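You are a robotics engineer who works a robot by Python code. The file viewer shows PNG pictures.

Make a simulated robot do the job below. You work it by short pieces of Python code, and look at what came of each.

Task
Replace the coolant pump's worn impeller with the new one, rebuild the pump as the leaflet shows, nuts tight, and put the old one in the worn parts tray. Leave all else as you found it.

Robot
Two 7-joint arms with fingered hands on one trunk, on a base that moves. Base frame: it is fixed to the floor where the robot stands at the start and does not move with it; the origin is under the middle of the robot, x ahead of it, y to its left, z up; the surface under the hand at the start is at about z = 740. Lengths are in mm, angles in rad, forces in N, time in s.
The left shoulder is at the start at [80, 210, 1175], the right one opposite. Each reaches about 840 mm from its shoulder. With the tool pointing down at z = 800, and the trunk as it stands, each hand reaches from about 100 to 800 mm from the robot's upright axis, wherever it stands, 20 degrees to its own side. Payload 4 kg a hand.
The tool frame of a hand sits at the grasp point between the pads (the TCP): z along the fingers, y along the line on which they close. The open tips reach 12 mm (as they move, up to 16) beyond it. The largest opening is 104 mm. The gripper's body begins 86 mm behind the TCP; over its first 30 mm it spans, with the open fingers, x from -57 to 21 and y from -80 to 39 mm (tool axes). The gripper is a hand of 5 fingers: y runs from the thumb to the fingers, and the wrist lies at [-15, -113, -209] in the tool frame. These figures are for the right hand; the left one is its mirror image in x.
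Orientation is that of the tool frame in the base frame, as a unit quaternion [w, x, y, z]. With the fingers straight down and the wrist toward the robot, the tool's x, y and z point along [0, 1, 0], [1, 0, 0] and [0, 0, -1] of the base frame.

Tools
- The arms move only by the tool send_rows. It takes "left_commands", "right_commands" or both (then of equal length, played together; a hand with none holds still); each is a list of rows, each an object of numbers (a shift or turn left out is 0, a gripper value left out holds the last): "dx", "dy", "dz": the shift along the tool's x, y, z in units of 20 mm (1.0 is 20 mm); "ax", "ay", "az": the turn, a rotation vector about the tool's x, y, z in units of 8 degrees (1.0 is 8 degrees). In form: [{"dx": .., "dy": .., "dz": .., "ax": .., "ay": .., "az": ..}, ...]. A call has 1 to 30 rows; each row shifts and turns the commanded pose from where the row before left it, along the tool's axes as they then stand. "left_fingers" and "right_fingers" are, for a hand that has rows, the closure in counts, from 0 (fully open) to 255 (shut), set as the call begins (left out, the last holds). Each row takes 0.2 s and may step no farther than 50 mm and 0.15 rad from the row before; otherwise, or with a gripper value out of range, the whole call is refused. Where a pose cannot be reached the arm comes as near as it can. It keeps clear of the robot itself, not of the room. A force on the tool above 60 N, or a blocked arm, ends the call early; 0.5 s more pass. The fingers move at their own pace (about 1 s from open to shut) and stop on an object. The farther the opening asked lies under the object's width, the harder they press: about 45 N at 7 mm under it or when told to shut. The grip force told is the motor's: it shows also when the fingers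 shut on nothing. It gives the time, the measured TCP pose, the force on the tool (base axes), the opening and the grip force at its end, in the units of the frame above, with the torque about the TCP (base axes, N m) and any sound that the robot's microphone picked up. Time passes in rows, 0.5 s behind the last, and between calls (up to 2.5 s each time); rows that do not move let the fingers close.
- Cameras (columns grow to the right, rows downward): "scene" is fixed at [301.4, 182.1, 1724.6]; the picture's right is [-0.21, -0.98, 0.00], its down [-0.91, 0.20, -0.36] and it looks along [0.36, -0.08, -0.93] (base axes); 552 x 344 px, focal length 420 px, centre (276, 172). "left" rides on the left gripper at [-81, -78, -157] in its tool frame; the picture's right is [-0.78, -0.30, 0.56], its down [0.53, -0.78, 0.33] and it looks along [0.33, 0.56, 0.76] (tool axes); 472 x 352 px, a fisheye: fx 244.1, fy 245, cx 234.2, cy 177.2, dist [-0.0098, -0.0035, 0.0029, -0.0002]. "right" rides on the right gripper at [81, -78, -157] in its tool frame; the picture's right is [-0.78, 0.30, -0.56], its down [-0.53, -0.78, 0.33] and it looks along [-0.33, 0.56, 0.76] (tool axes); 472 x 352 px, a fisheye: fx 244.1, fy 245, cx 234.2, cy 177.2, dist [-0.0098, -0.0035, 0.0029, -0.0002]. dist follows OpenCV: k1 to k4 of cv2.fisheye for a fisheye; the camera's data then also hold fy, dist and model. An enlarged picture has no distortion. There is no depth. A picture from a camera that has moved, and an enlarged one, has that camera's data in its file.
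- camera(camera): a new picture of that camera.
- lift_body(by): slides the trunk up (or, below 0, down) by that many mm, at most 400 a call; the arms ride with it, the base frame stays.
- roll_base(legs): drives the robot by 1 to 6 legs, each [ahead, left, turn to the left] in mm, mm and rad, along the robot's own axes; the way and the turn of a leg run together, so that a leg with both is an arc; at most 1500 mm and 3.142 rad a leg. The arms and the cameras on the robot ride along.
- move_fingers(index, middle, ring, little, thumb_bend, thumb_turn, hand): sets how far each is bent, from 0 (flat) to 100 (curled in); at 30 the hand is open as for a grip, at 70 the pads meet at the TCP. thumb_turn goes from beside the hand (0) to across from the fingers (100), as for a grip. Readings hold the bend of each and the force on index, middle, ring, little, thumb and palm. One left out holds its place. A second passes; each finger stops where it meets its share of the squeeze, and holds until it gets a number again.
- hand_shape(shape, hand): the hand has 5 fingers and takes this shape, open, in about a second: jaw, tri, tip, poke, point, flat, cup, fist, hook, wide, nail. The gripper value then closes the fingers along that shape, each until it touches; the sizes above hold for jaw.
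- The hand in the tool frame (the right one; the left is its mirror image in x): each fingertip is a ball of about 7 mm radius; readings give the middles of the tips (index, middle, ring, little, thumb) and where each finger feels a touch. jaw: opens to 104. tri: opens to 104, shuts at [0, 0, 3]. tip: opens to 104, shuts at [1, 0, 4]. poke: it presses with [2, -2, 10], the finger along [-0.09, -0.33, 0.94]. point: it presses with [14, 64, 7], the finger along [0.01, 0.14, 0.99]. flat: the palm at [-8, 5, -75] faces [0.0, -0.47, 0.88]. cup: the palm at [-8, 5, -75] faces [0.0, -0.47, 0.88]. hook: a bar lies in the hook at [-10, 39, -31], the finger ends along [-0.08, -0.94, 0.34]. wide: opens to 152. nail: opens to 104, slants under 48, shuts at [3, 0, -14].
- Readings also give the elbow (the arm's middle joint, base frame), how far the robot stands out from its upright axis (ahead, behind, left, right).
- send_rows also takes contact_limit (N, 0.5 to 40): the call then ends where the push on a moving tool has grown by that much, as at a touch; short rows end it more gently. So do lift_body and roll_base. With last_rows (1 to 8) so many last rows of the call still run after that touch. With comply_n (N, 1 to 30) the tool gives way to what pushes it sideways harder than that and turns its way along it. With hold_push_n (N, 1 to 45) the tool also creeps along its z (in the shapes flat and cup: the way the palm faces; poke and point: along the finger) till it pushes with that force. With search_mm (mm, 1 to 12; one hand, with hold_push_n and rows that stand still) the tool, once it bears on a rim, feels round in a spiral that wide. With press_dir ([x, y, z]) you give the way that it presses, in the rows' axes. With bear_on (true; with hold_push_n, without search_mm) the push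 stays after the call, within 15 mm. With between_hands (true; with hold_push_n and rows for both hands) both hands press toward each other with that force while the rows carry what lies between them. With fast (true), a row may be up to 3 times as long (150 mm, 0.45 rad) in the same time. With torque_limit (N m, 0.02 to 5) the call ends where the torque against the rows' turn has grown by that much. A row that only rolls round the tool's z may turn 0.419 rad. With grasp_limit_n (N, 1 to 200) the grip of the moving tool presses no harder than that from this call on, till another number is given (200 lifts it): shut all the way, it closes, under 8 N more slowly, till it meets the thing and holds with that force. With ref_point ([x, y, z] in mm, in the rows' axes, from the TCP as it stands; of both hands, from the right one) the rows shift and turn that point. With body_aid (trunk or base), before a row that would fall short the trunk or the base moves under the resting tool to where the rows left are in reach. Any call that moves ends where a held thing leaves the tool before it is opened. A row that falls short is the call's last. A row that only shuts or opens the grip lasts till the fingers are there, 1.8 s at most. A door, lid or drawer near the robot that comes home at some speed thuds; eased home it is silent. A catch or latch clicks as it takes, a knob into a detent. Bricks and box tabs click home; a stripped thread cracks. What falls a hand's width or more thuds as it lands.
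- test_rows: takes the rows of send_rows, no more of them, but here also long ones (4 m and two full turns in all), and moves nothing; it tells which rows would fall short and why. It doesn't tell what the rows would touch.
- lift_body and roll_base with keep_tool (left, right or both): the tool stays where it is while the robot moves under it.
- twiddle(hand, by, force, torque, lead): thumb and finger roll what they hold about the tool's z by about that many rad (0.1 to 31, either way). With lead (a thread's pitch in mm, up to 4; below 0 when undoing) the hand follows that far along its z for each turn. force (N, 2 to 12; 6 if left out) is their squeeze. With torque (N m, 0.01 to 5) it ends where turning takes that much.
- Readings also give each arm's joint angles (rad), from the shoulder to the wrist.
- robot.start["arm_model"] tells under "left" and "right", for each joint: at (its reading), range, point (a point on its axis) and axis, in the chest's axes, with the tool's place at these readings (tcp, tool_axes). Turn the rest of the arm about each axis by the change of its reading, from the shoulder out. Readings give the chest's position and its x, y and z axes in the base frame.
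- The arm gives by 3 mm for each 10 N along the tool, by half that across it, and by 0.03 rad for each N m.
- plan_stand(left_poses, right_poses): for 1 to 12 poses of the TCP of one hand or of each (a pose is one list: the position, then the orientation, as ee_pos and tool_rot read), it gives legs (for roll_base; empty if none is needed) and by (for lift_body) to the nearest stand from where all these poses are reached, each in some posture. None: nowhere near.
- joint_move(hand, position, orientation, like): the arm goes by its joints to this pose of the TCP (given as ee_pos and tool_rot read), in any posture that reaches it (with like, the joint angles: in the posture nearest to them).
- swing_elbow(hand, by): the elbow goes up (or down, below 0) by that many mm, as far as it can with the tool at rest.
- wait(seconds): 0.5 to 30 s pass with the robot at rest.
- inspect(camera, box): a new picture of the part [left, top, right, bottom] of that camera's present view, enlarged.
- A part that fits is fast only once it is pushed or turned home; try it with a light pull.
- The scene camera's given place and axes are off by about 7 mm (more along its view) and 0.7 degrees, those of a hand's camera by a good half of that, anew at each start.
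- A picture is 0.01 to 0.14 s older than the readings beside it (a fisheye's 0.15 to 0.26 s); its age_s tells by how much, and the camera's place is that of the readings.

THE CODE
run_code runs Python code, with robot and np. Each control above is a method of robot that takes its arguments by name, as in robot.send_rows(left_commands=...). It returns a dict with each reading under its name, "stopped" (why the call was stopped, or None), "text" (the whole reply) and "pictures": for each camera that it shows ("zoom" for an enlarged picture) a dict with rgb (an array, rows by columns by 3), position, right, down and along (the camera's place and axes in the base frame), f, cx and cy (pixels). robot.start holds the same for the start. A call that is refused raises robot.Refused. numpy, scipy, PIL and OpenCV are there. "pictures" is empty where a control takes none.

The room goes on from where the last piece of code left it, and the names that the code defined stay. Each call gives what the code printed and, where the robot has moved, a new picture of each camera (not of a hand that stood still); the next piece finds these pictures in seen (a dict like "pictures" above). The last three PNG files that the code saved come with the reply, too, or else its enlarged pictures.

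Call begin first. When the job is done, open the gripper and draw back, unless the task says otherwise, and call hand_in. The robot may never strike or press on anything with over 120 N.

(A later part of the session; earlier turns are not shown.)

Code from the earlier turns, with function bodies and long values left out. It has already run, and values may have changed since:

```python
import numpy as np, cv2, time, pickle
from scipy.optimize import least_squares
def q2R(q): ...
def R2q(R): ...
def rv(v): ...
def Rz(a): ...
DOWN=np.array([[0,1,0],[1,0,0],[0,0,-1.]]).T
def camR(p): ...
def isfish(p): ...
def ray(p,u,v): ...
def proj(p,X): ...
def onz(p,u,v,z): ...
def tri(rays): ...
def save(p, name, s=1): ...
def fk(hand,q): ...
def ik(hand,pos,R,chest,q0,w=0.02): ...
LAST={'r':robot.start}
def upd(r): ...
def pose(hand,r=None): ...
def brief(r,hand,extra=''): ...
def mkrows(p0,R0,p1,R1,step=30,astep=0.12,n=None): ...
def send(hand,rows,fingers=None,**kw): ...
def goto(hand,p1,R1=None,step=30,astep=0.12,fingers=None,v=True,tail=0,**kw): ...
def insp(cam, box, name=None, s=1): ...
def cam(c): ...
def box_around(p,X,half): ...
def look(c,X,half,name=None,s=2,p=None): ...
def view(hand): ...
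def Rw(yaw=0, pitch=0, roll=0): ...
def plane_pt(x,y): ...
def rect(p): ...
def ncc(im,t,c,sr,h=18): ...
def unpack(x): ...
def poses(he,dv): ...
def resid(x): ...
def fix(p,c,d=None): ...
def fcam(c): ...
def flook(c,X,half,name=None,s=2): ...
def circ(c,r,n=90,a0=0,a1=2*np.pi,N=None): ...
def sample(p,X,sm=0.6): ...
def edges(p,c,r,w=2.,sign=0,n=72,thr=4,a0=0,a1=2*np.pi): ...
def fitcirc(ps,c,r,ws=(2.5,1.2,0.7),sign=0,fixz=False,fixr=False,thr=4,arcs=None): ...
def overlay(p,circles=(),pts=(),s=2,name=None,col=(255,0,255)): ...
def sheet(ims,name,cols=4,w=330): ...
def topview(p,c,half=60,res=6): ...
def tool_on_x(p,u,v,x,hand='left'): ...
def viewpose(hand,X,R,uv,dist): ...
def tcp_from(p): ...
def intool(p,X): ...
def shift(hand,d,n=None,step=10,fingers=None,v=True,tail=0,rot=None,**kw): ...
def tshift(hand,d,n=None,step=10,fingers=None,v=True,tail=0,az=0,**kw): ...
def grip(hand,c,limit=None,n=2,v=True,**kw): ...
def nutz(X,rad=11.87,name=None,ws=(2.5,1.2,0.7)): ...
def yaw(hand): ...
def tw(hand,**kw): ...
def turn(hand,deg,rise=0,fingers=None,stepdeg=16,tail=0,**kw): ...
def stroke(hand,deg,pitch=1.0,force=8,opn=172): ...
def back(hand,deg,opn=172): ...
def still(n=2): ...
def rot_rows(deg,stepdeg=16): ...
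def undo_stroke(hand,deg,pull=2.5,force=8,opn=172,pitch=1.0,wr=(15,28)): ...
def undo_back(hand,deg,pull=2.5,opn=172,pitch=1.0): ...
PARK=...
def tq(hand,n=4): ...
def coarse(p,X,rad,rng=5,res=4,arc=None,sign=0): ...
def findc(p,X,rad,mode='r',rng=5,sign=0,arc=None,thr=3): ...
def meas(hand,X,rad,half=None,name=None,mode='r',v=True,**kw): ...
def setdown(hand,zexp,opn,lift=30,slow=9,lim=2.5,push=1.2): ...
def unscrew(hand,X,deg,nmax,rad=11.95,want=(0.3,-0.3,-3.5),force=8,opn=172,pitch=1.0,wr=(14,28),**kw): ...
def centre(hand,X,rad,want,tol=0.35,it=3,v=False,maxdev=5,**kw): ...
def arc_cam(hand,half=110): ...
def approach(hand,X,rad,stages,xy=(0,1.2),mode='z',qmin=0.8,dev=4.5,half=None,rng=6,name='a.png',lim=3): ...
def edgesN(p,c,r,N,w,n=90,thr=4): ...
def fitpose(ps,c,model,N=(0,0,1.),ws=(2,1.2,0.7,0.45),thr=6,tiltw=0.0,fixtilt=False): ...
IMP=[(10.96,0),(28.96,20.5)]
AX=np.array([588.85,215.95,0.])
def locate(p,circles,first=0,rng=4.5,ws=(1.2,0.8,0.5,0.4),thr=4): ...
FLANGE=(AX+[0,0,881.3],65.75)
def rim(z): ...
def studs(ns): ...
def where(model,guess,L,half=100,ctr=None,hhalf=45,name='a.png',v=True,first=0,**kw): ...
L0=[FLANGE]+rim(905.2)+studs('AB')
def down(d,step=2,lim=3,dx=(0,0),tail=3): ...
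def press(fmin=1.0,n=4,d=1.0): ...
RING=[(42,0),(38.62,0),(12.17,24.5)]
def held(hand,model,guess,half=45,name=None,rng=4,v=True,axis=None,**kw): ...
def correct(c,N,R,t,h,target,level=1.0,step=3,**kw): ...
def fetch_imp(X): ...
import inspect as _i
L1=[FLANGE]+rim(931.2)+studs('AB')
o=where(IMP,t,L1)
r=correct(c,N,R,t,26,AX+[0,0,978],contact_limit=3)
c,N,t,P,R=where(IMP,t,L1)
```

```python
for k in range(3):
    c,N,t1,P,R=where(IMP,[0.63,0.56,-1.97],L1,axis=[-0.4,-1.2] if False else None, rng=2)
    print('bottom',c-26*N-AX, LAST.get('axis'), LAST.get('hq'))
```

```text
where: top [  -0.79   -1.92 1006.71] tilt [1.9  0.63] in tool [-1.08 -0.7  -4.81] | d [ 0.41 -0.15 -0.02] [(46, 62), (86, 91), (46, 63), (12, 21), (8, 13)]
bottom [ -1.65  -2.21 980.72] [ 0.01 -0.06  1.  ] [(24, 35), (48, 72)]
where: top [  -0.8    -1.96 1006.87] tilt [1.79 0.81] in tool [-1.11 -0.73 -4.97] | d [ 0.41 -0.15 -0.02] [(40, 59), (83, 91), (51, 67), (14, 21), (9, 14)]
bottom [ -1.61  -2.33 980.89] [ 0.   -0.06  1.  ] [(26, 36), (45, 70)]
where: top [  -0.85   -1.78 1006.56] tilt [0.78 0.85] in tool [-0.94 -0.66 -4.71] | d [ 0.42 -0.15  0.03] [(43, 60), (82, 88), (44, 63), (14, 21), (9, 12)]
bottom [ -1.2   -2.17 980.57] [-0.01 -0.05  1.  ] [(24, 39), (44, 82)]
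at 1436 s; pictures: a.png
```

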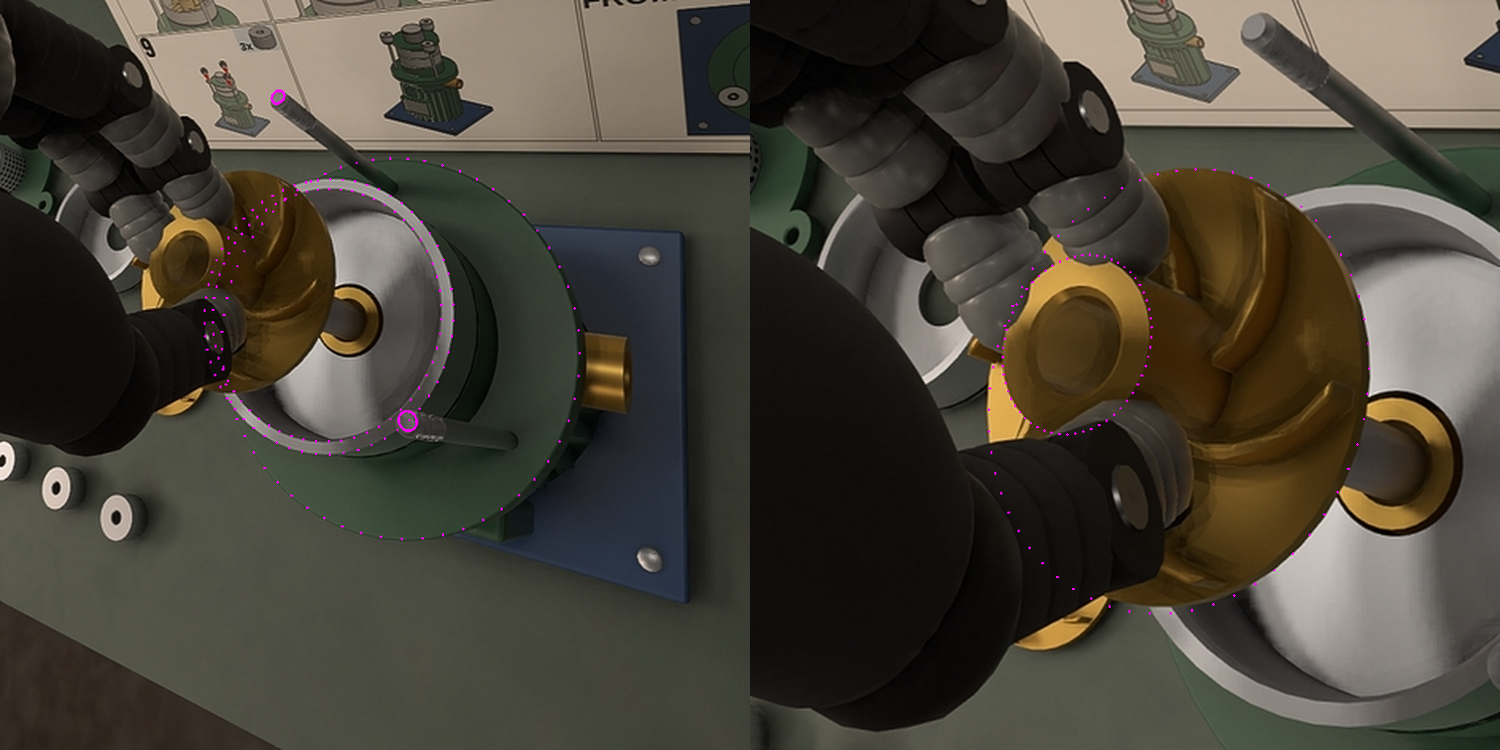

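```python
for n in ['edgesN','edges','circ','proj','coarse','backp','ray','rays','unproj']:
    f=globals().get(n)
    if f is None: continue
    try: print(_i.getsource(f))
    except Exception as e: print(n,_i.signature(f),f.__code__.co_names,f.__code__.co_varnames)
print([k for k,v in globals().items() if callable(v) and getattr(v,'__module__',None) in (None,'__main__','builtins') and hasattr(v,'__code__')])
import dis
dis.dis(fitpose)
```

```text
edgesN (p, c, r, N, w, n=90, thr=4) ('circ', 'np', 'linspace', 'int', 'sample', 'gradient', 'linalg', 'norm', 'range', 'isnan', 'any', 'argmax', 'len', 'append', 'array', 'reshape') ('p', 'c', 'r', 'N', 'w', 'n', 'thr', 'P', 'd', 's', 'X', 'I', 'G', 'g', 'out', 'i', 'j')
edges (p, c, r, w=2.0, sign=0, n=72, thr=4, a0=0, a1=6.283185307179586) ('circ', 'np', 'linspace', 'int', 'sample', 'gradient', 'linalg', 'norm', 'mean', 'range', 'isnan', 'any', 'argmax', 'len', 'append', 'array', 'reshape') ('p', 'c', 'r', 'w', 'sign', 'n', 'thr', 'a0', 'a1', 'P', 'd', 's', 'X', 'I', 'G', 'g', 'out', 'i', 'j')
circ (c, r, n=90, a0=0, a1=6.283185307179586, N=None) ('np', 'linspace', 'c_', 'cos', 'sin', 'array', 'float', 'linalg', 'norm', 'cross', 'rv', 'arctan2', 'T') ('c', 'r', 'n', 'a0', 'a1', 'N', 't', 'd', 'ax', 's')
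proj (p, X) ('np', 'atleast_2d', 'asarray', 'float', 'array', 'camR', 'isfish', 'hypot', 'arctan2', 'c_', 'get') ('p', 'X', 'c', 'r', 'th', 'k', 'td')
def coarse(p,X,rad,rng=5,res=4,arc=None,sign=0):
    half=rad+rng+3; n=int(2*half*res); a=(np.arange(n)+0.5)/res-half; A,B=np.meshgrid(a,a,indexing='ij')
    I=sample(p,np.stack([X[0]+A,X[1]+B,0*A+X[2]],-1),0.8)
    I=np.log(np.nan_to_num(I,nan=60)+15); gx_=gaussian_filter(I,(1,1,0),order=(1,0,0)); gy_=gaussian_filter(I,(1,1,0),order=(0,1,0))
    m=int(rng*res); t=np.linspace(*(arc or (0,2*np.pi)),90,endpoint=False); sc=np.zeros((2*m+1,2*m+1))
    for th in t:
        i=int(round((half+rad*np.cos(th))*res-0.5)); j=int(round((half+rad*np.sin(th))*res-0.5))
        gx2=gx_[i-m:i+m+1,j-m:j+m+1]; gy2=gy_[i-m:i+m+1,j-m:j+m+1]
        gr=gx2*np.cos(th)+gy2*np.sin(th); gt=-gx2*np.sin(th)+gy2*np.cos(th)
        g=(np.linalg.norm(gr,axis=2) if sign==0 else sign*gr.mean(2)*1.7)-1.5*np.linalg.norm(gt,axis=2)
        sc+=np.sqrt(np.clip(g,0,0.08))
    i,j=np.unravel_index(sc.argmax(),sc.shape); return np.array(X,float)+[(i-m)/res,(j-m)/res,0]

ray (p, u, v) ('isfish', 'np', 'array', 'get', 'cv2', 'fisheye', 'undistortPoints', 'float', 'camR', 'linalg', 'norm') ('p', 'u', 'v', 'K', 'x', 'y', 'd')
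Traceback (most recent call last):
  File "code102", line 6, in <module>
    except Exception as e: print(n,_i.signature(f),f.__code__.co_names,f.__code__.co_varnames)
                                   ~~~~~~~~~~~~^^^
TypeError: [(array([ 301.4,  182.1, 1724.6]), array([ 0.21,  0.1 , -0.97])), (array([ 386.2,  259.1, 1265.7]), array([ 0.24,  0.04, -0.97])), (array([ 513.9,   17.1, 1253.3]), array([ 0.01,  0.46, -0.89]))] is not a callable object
at 1436 s; pictures: none, as the robot has not moved
```

```python
def silfit(p,c,N,model,ws=(1.0,0.7,0.5,0.4),thr=5,tw=0.0,freeh=None):
    o=p['position']; c=np.array(c,float); N=np.array(N,float); N/=np.linalg.norm(N); model=[list(m) for m in model]; N0=N.copy()
    for w in ws:
        D=[]
        for r_,h,side in model:
            cc=c-h*N; E=edgesN(p,cc,r_,N,w,n=60 if r_<15 else 140,thr=thr)
            if len(E)==0: D.append(np.zeros((0,3))); continue
            rad=E-cc; rad-=np.outer(rad@N,N); rad/=np.linalg.norm(rad,axis=1)[:,None]
            d=E-o; d/=np.linalg.norm(d,axis=1)[:,None]; f=-(rad*d).sum(1)
            if side: d=d[f*side>0]
            D.append(d)
        def res(x):
            cc0=x[:3]; n=np.array([x[3]/30,x[4]/30,1.]); n/=np.linalg.norm(n); out=[]
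            for k,((r_,h,side),d) in enumerate(zip(model,D)):
                if k==freeh: h=x[5]
                cc=cc0-h*n; s=((cc-o)@n)/(d@n); out.append(np.linalg.norm(o+s[:,None]*d-cc,axis=1)-r_)
            return out
        x0=np.r_[c,30*N[0]/N[2],30*N[1]/N[2]]
        if freeh is not None: x0=np.r_[x0,model[freeh][1]]
        s=least_squares(lambda x: np.concatenate(res(x)+[tw*(x[3:5]-30*N0[:2]/N0[2])]),x0,loss='cauchy',f_scale=w/5)
        c=s.x[:3]; N=np.array([s.x[3]/30,s.x[4]/30,1.]); N/=np.linalg.norm(N)
        if freeh is not None: model[freeh][1]=s.x[5]
    q=[(int((np.abs(e)<0.15).sum()),len(e)) for e in res(s.x)]
    return c,N,q,model
p=flook('left',pose('left')[0]+[0,0,-8],45); P,R=tcp_from(p)
print(edgesN(p,P+R@[0.6,0.5,-2],10.96,np.array([0,0,1.]),1.0).shape)
for h0 in (22,22.5,23.5):
    c,N,q,m=silfit(p,P+R@[0.63,0.56,-1.97],-R@[-0.007,-0.021,1],[(10.96,0,0),(28.96,20.5,-1),(28.96,h0,1)],freeh=2)
    print(R.T@(c-P),np.degrees(N[:2]),q,m)
```

```text
(78, 3)
[ 0.6   0.55 -1.98] [-0.44  0.04] [(45, 47), (40, 54), (50, 51)] [[10.96, 0, 0], [28.96, 20.5, -1], [28.96, np.float64(22.89418035425458), 1]]
[ 0.61  0.54 -1.97] [-0.47  0.02] [(44, 47), (38, 53), (50, 51)] [[10.96, 0, 0], [28.96, 20.5, -1], [28.96, np.float64(22.898498298155523), 1]]
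[ 0.6   0.53 -1.98] [-0.48  0.04] [(44, 47), (40, 54), (50, 52)] [[10.96, 0, 0], [28.96, 20.5, -1], [28.96, np.float64(22.88089532116156), 1]]
at 1436 s; pictures: 1778_zoom.png
```

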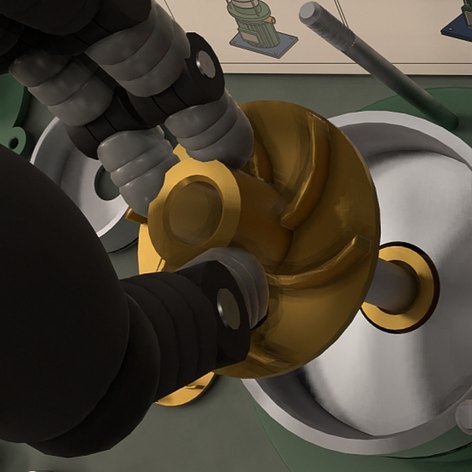

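```python
IMPS=[(10.96,0,0),(28.96,20.5,-1),(28.96,22.9,1)]
def held2(model,t,n,half=45,name=None,v=True,**kw):
    P,R=pose('left'); p=flook('left',P+R@(np.array(t)+[0,0,8]),half); P,R=tcp_from(p)
    c,N,q,m=silfit(p,P+R@np.array(t,float),-R@np.array(n,float),model,**kw)
    t1=R.T@(c-P); n1=-R.T@N
    im=overlay(p,[(c-h*N,r_,N) for r_,h,s in model],s=1.6,name=name)
    if v: print('held2: tool',t1,'axis in tool',np.degrees(n1[:2]),'tilt world',np.degrees(N[:2]),q)
    return t1,n1,c,N,p,im
def where2(model,t,n,L,half=100,ctr=None,hhalf=45,name='a.png',first=0,**kw):
    p=flook('left',AX+[0,0,930] if ctr is None else ctr,half)
    o=locate(p,L,first=first); d=o[0] if isinstance(o,tuple) else o
    t1,n1,c,N,p2,im=held2(model,t,n,half=hhalf,**kw)
    P,R=tcp_from(p2); c=c-d; P=P-d
    sheet([overlay(p,[(x+d,r_) for x,r_ in L],s=1.6),im],name,2,750)
    print('where2: top',c-AX,'tilt',np.degrees(N[:2]),'| d',d,o[1:] if isinstance(o,tuple) else '')
    return c,N,t1,n1,P,R
c,N,t,n,P,R=where2(IMPS,[0.6,0.54,-1.98],[-0.007,-0.021,1],L1)
print('bottom',c-26*N-AX)
```

```text
held2: tool [ 0.74  0.73 -1.82] axis in tool [-0.52 -1.34] tilt world [-0.46  0.01] [(44, 47), (43, 58), (50, 52)]
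Traceback (most recent call last):
  File "code104", line 18, in <module>
    c,N,t,n,P,R=where2(IMPS,[0.6,0.54,-1.98],[-0.007,-0.021,1],L1)
                ~~~~~~^^^^^^^^^^^^^^^^^^^^^^^^^^^^^^^^^^^^^^^^^^^^
  File "code104", line 14, in where2
    P,R=tcp_from(p2); c=c-d; P=P-d
                        ~^~
TypeError: unsupported operand type(s) for -: 'float' and 'dict'
at 1436 s; pictures: 1780_zoom.png, 1782_zoom.png
```

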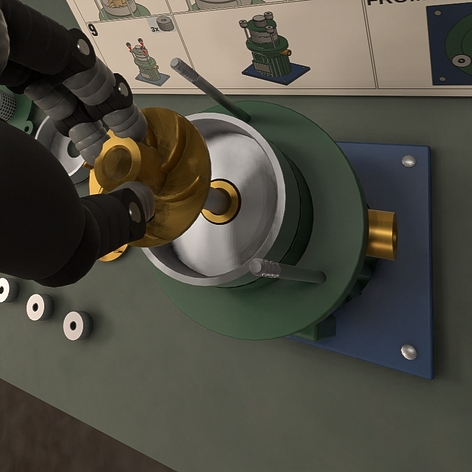

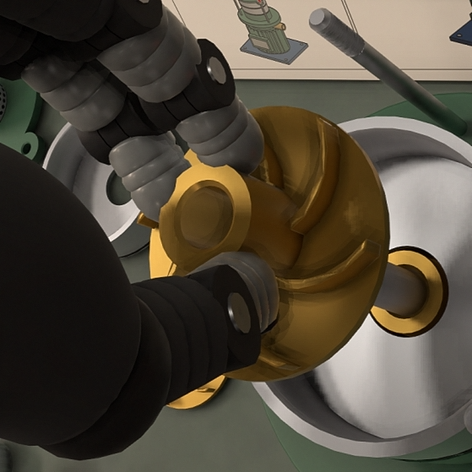

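```python
p=flook('left',AX+[0,0,930],100); o=locate(p,L1)
print(type(o),[ (type(x), (x if not isinstance(x,dict) else {k:(v if k!='rgb' else 0) for k,v in x.items()})) for x in o])
print(p['position'])
```

```text
<class 'tuple'> [(<class 'dict'>, {'position': array([ 572.04,  104.15, 1154.72]), 'right': array([ 0.25, -0.78, -0.57]), 'down': array([-0.93, -0.03, -0.36]), 'along': array([ 0.26,  0.62, -0.74]), 'f': 480.0, 'cx': 111.2, 'cy': 72.2, 'age_s': 0.208, 'rgb': 0, 'cam': 'left'}), (<class 'numpy.ndarray'>, array([ 0.43, -0.18,  0.08])), (<class 'list'>, [(43, 60), (84, 92), (50, 69), (11, 20), (8, 12)])]
[ 572.46  103.97 1154.79]
at 1436 s; pictures: 1784_zoom.png
```

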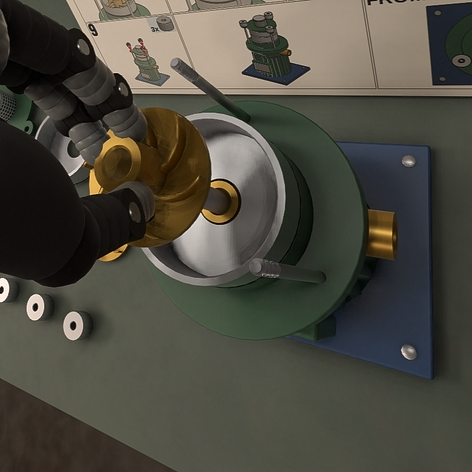

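```python
def where2(model,t,n,L,half=100,ctr=None,hhalf=45,name='a.png',first=0,**kw):
    p=flook('left',AX+[0,0,930] if ctr is None else ctr,half)
    pc,d,q=locate(p,L,first=first)
    t1,n1,c,N,p2,im=held2(model,t,n,half=hhalf,**kw)
    P,R=tcp_from(pc); c=P+R@t1; N=-R@n1
    sheet([overlay(pc,L,s=1.6),im],name,2,750)
    print('where2: top',c-AX,'tilt',np.degrees(N[:2]),'| d',d,q)
    return c,N,t1,n1,P,R
c,N,t,n,P,R=where2(IMPS,[0.6,0.54,-1.98],[-0.007,-0.021,1],L1)
print('bottom',c-26*N-AX)
```

```text
held2: tool [ 0.73  0.73 -1.83] axis in tool [-0.51 -1.34] tilt world [-0.45  0.01] [(44, 44), (44, 58), (51, 52)]
where2: top [  -0.7     0.48 1003.71] tilt [-0.45  0.01] | d [ 0.43 -0.18  0.05] [(45, 61), (85, 91), (50, 68), (12, 20), (7, 13)]
bottom [ -0.49   0.48 977.71]
at 1436 s; pictures: a.png
```

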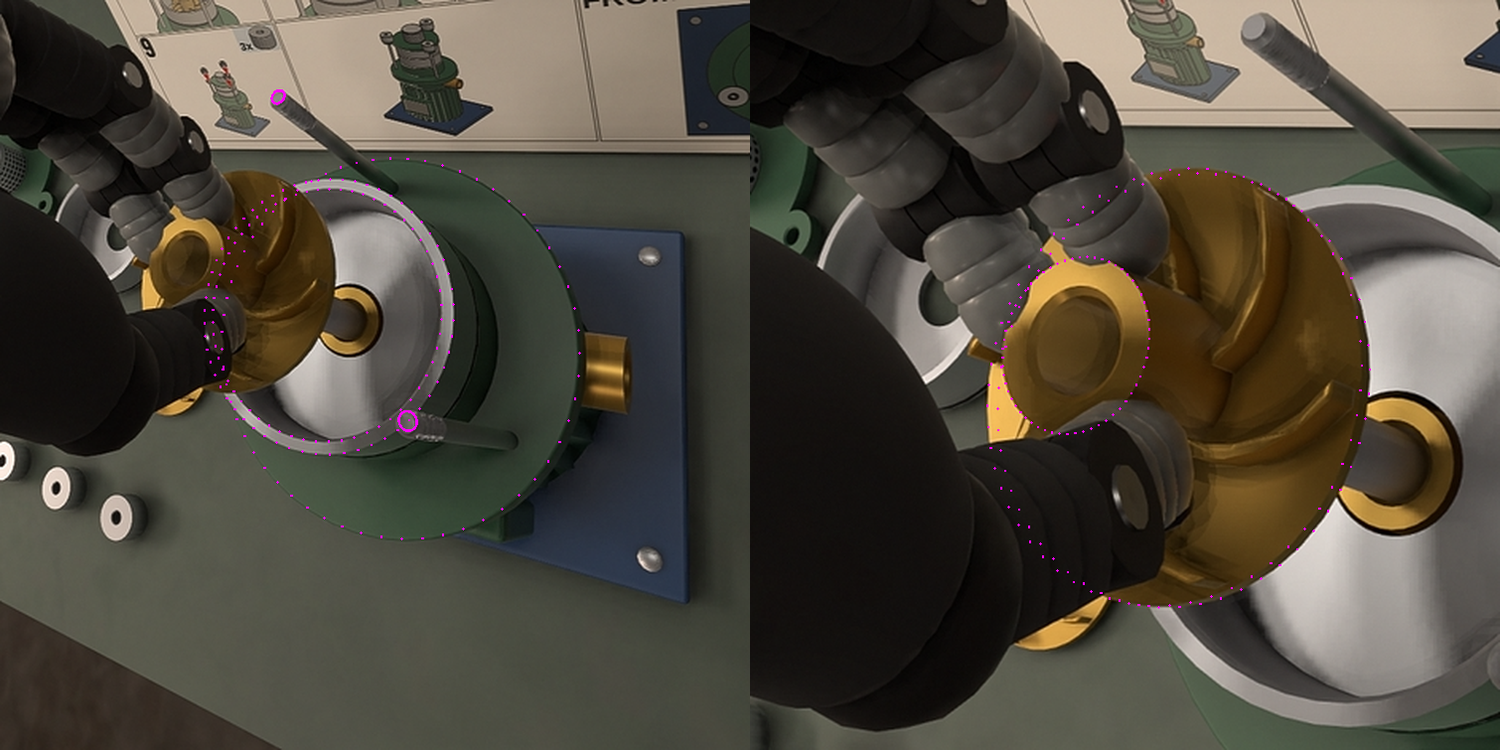

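```python
r=down(14,dx=(0.4,-0.4))
c,N,t,n,P,R=where2(IMPS,t,n,L1); b=c-26*N-AX; print('bottom',b)
if not r['stopped'] and np.hypot(*b[:2])<1.3:
    r=down(16,dx=-0.8*b[:2])
    c,N,t,n,P,R=where2(IMPS,t,n,L1,name='b.png'); b=c-26*N-AX; print('bottom',b)
```

```text
down 14 [588.6 216.2 989. ] F [-0.21, 0.16, -0.78] w 13.2 None
held2: tool [ 0.06  0.26 -1.89] axis in tool [ 0.24 -1.58] tilt world [ 0.22 -0.54] [(41, 46), (38, 55), (50, 53)]
where2: top [  0.16   0.16 990.32] tilt [ 0.22 -0.54] | d [ 1.12 -0.29  0.96] [(37, 55), (76, 80), (56, 68), (13, 14), (7, 13)]
bottom [  0.06   0.41 964.32]
down 16 [588.  214.  971.8] F [-0.78, -0.29, -1.35] w 13.1 None
held2: tool [ 0.93  0.3  -1.92] axis in tool [ 0.63 -1.92] tilt world [ 0.72 -0.76] [(42, 48), (41, 56), (53, 56)]
where2: top [ -0.26   0.21 973.96] tilt [ 0.72 -0.76] | d [ 0.21 -0.54  1.08] [(42, 58), (82, 85), (53, 73), (5, 10), (16, 19)]
bottom [ -0.59   0.55 947.97]
at 1441 s; pictures: scene, left, a.png, b.png
```

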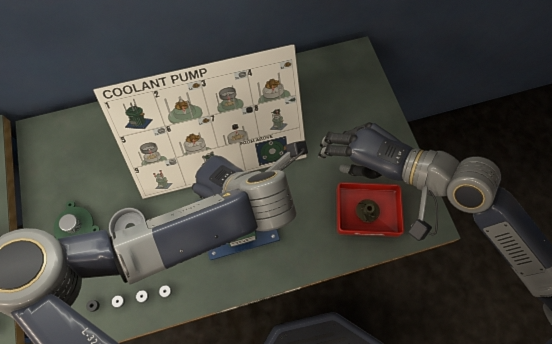

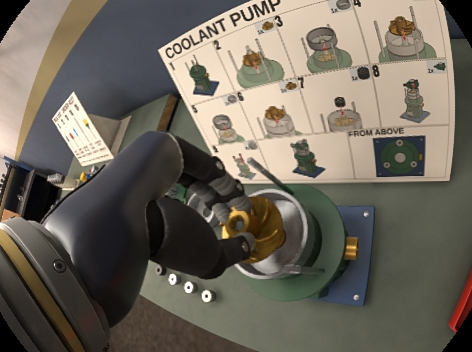

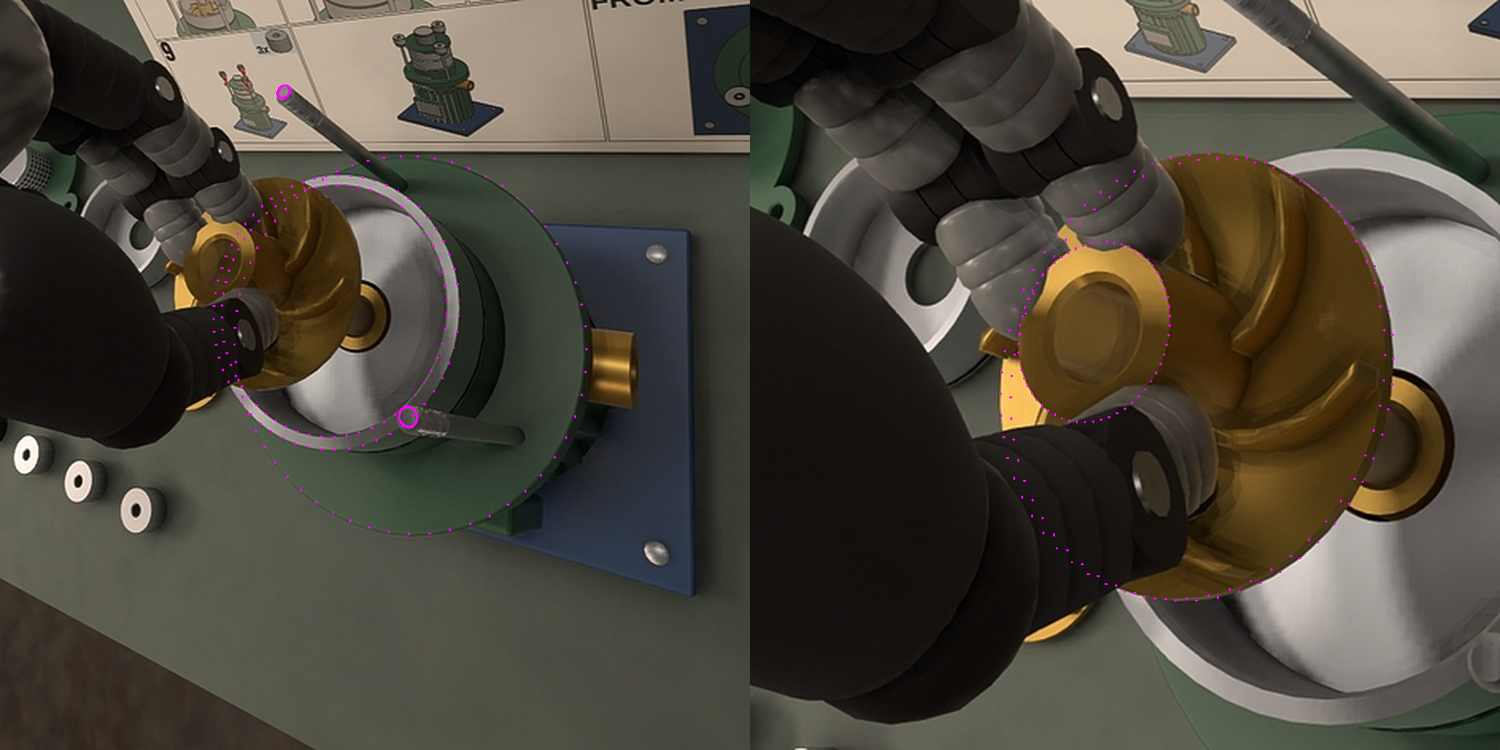

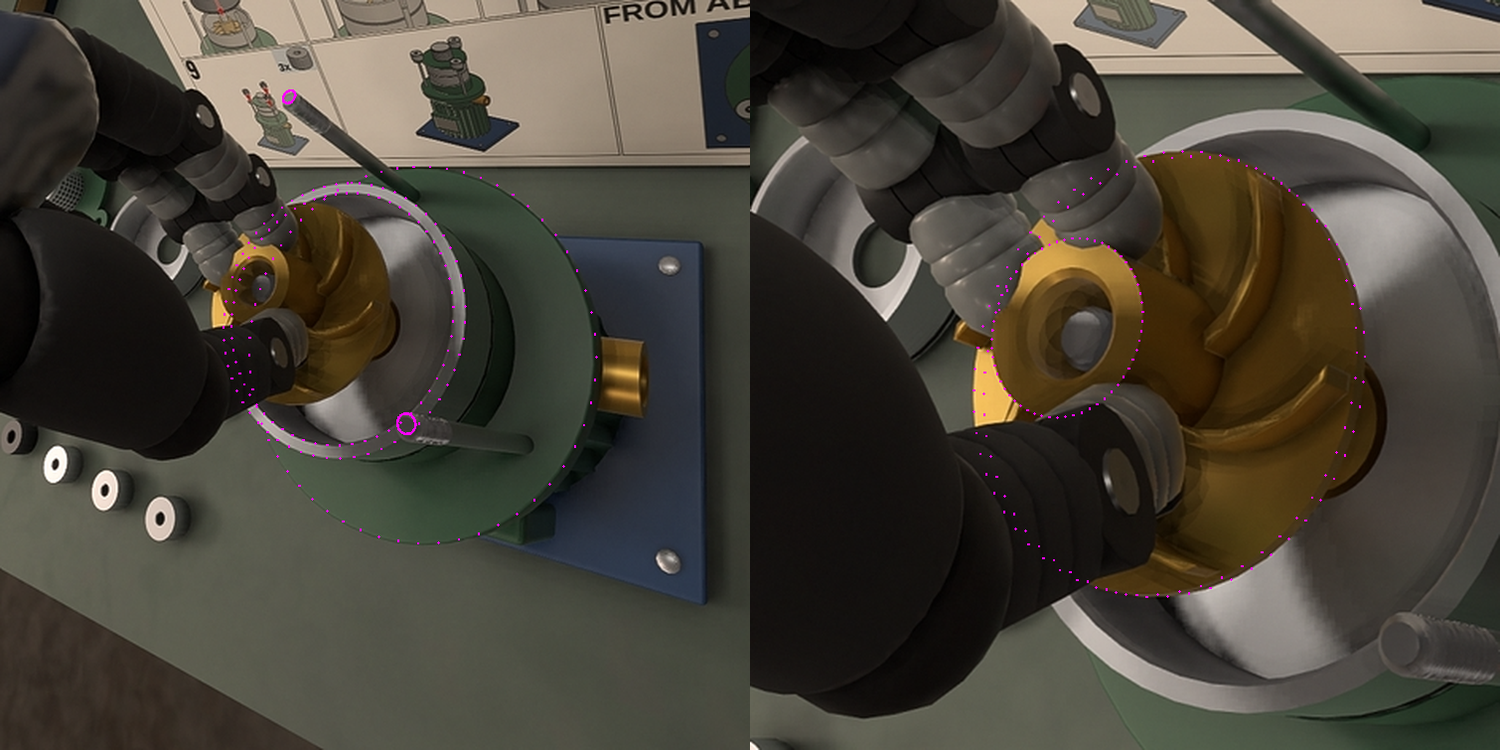

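```python
r=down(30,step=3)
c,N,t,n,P,R=where2(IMPS,t,n,L1); print(r['left_finger_forces'] if 'left_finger_forces' in r else '')
if not r['stopped']:
    r=down(c[2]-934.2+2,step=1.5,lim=2.5)
    r=press()
    c,N,t,n,P,R=where2(IMPS,t,n,L1,name='b.png')
```

```text
down 30 [588.6 214.9 944. ] F [0.89, -0.84, -0.93] w 13.1 None
held2: tool [ 0.92  0.17 -1.84] axis in tool [-0.26 -1.73] tilt world [-0.01 -0.05] [(36, 45), (41, 53), (53, 56)]
where2: top [ -0.92   0.33 944.75] tilt [-0.01 -0.05] | d [-0.78  0.56  1.3 ] [(41, 51), (76, 79), (53, 68), (12, 13), (13, 14)]

down 12.54902575695894 [589.5 215.5 931.2] F [0.5, 0.0, -0.8] w 13.9 stopped in row 10 (left hand): the force on the tool changed by as much as was asked; the commanded pose now lies on the row's line, as far along as the tool got
  press [-0.07, -0.51, 1.21] [589.5 215.5 931. ]
held2: tool [ 0.92  0.09 -2.27] axis in tool [-0.24 -1.82] tilt world [ 0.1  -0.04] [(35, 39), (35, 49), (42, 51)]
where2: top [ -0.54   0.54 933.6 ] tilt [ 0.1  -0.04] | d [ 0.65 -0.04 -0.16] [(34, 39), (64, 68), (44, 63), (9, 13), (12, 12)]
at 1447 s; pictures: scene, left, a.png, b.png
```

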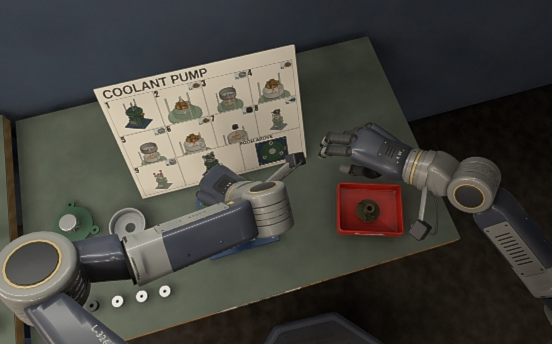

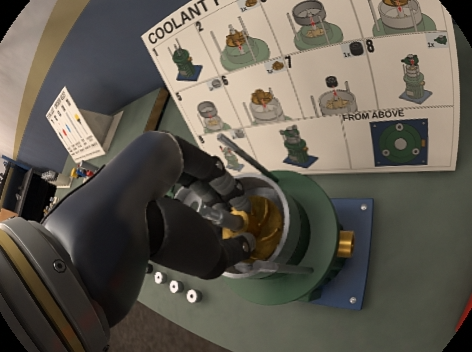

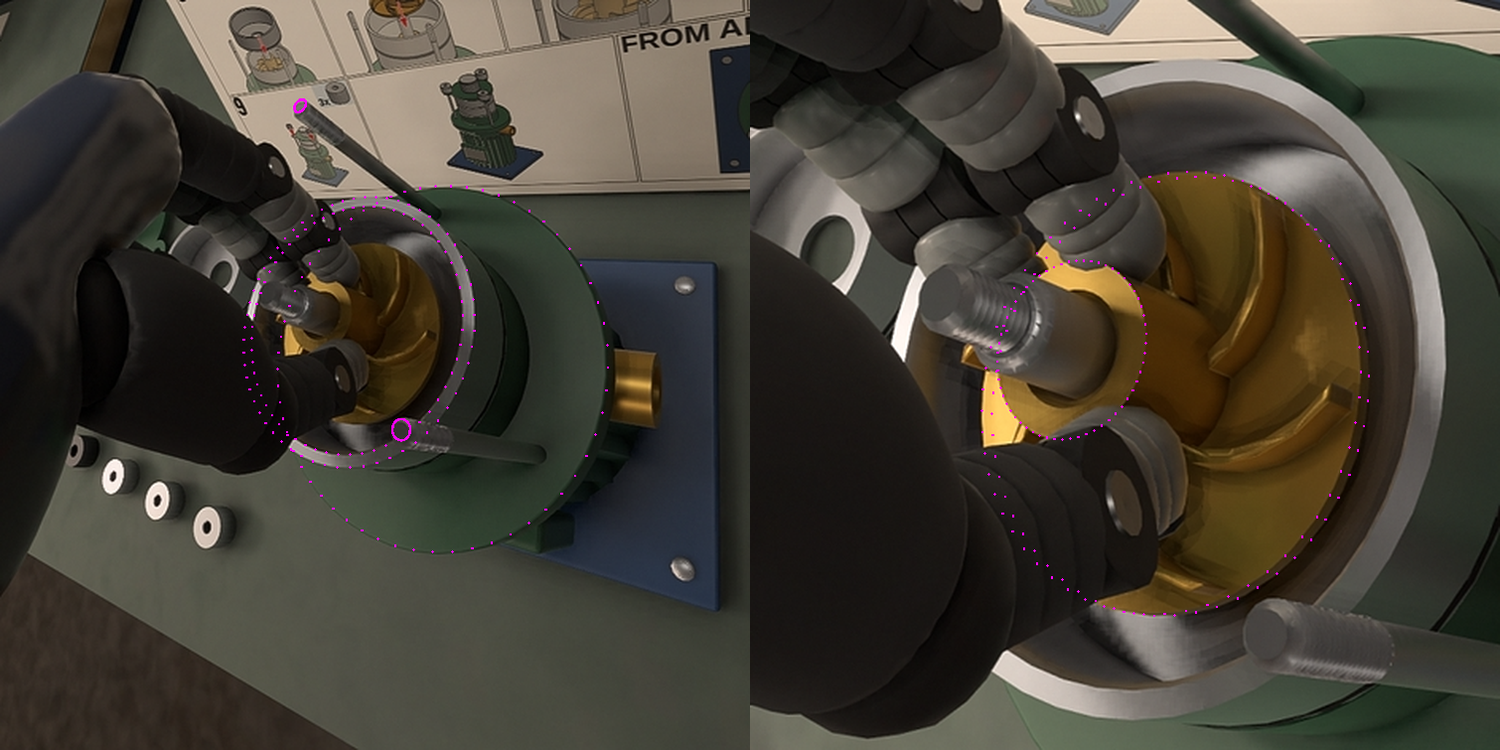

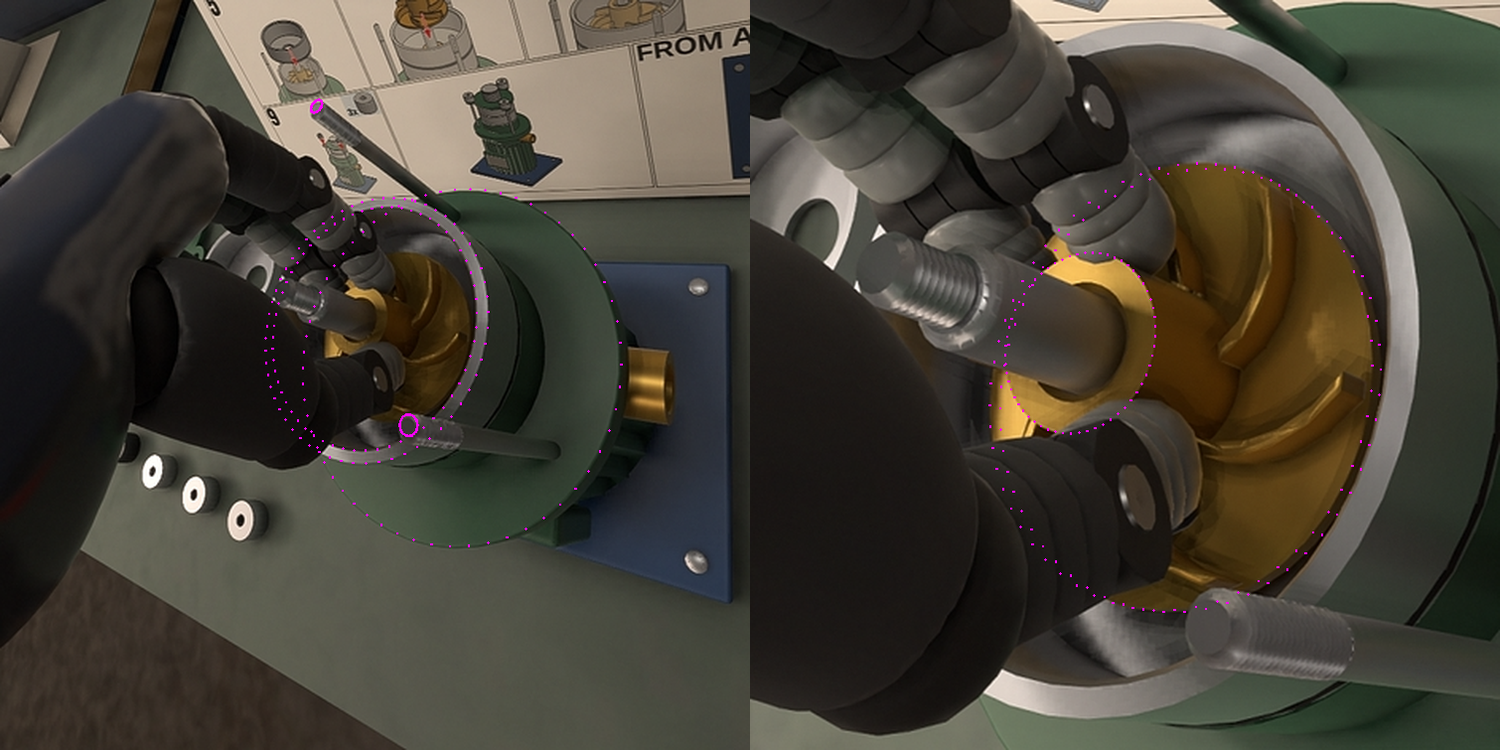

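```python
r=grip('left',183,n=3)
r=shift('left',[0,0,45],step=4,contact_limit=4,tail=1)
if not r['stopped']:
    r=shift('left',[0,0,45],step=12,contact_limit=4,tail=2)
    p=flook('left',AX+[0,0,930],100); pc,d,q=locate(p,L1); print(d,q)
    c,r1,q,m=findc(pc,AX+[0,0,934],10.96,'z'); print(c-AX,r1,q)
    overlay(pc,L1+[(c,r1)],name='a.png')
    flook('right',AX+[0,0,925],75,name='b.png')
```

```text
grip t=1448.6 left p=[589.7 215.5 929.4] rot=[ 0.91 -1.57 37.12] F=[ 0.1 -0.5  0. ] T=[ 0.   -0.04  0.03] w=31.1 g=0.1 ff=[0.1, 0.7, 0.0, 0.0, 0.0, 0.1] stop=None 
   tips [[-8.7, 21.9, 3.8], [8.5, 21.5, 4.2], [25.0, -7.4, -55.2], [35.2, -7.6, -62.2], [-0.8, -23.2, 3.0]]
 t=1451.4 left p=[587.9 214.6 974.2] rot=[ 0.91 -1.57 37.12] F=[0.1 0.2 0.3] T=[ 0.01 -0.03 -0.02] w=30.6 g=0.2 ff=[0.0, 0.1, 0.0, 0.0, 0.1, 0.1] stop=None 
 t=1453.8 left p=[ 589.6  215.5 1019.5] rot=[ 0.91 -1.57 37.12] F=[-0.1 -0.6  0.9] T=[-0.03 -0.02  0.  ] w=30.6 g=0.1 ff=[0.1, 0.0, 0.0, 0.0, 0.1, 0.0] stop=None 
[0.92 0.06 1.45] [(46, 61), (99, 102), (79, 89), (9, 15), (5, 9)]
[ -0.53   0.25 934.  ] 10.928691760623458 0.9
at 1454 s; pictures: scene, left, a.png, b.png
```

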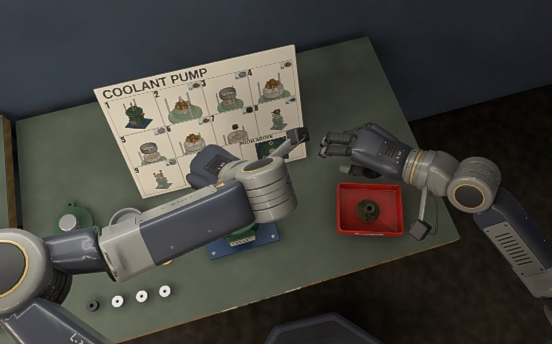

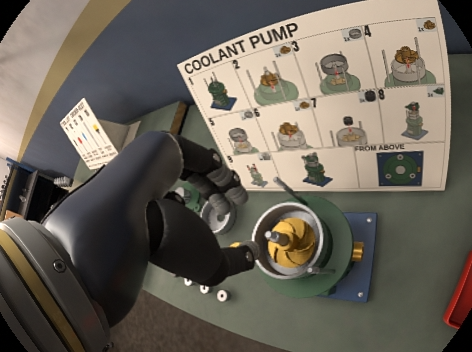

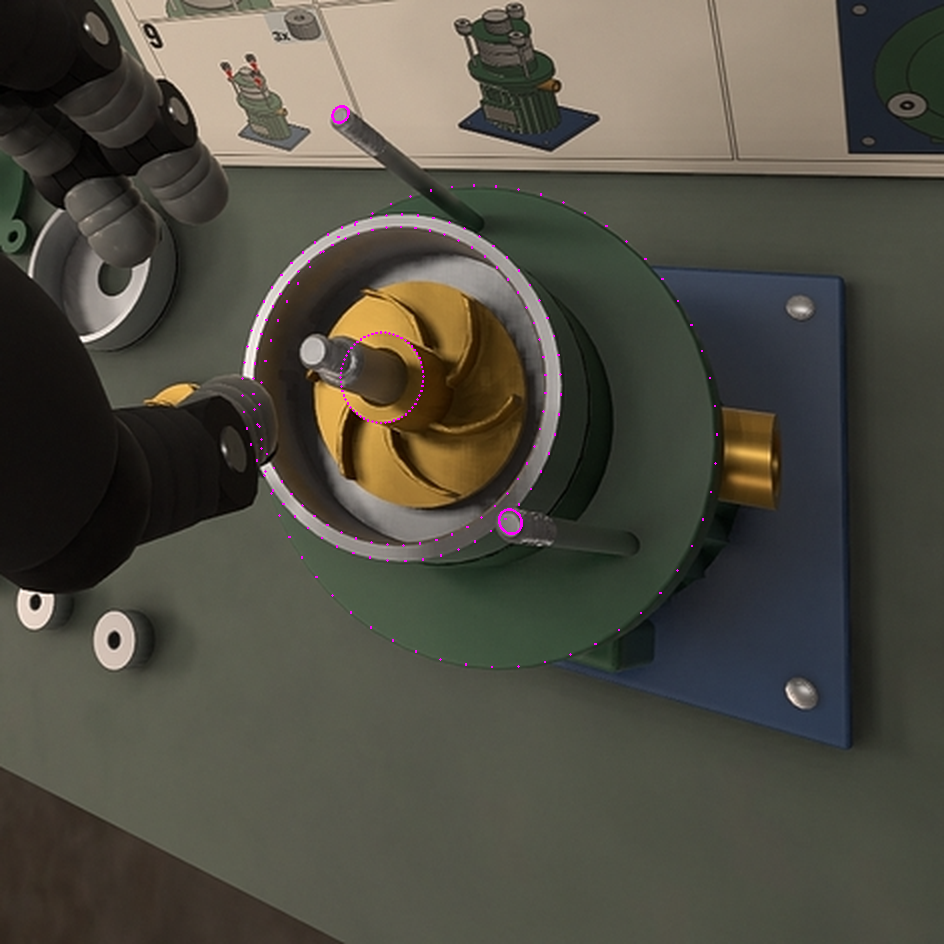

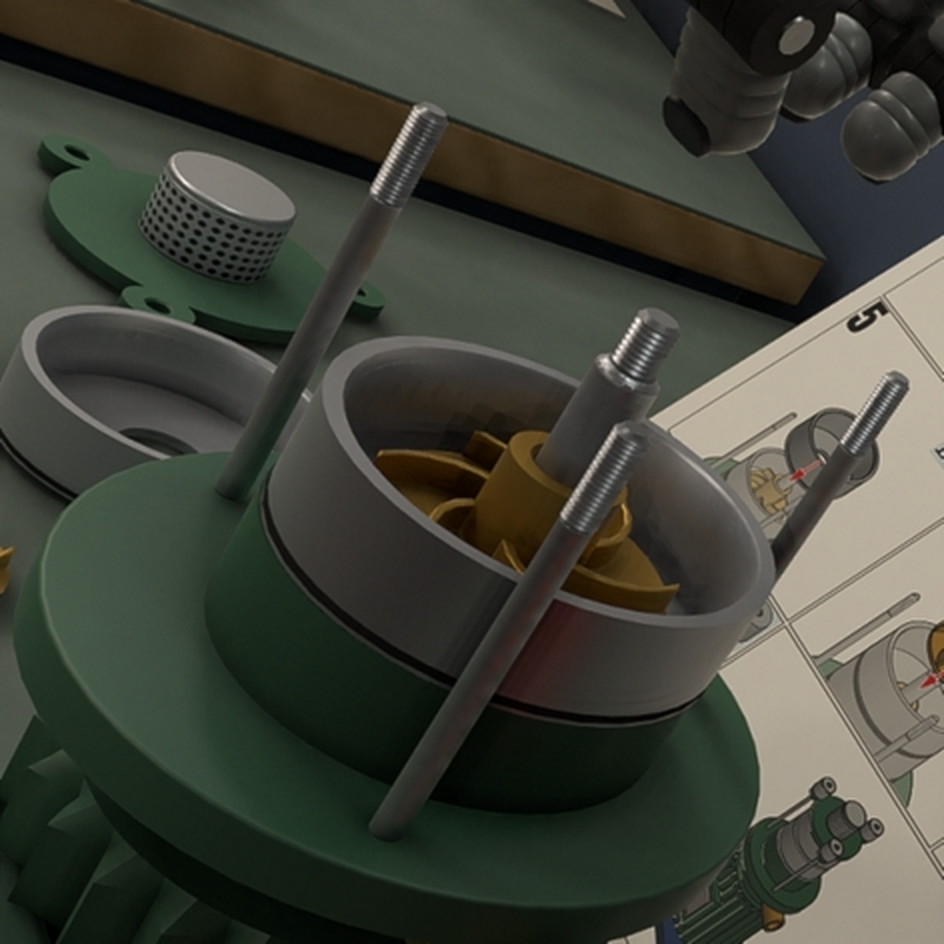

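```python
print(PARK)
r=goto('left',[590,440,1020],Rw(10),step=25,astep=0.08,tail=0)
r=goto('left',[626,471,830],DOWN,step=20,tail=2,fingers=8); print(r['left_elbow'],r['left_fingertips'])
c,t,p=meas('left',[626,471,770],42,half=65,mode='r',rng=7,name='a.png')
t,n,c,N,p=held('left',RING,t,half=65,fixtilt=True,name='b.png'); print(c)
```

```text
{'C': array([459.19, 404.03, 758.02]), 'B': array([458.79, 455.58, 756.54]), 'A': array([459.95, 510.21, 756.5 ]), 'cover': array([657.46, 603.84, 777.81]), 'S': array([463.34, 565.35, 756.5 ]), 'I3': array([551.14, 398.55, 766.5 ]), 'R2': array([625.88, 471.03, 770.28]), 'I2': array([532.3 , 542.01, 768.  ]), 'R1': array([535.34, 635.09, 771.27]), 'N': array([573.82,  46.09, 768.3 ])}
 t=1456.6 left p=[ 588.8  440.6 1019.4] rot=[ 0.16 -0.32  9.98] F=[-0.1  0.7 -0.4] T=[ 0.02  0.01 -0.01] w=30.6 g=0.2 ff=[0.0, 0.1, 0.0, 0.0, 0.0, 0.0] stop=None 
 t=1459.7 left p=[624.7 469.1 829.4] rot=[-0.57  0.24  0.32] F=[0.6 0.5 0. ] T=[-0.04  0.    0.  ] w=97.9 g=0.0 ff=[0.1, 0.0, 0.0, 0.0, 0.0, 0.1] stop=None 
[248.0, 561.7, 1162.4] [[-8.8, 54.0, 4.2], [9.0, 57.1, 2.8], [25.3, -6.8, -54.9], [35.2, -7.6, -62.2], [-0.2, -58.2, 2.2]]
meas left: c=[626.15 470.68 771.13] r=42.00 q=1.00 n=71 tool=[ 1.86  1.15 59.14]
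held: tool [ 1.78  1.05 58.86] tilt world (deg, x,y) [0. 0.] axis in tool [0.51 0.27] [(100, 116), (66, 89), (57, 60)]
[626.04 470.6  771.41]
at 1460 s; pictures: scene, left, a.png, b.png
```

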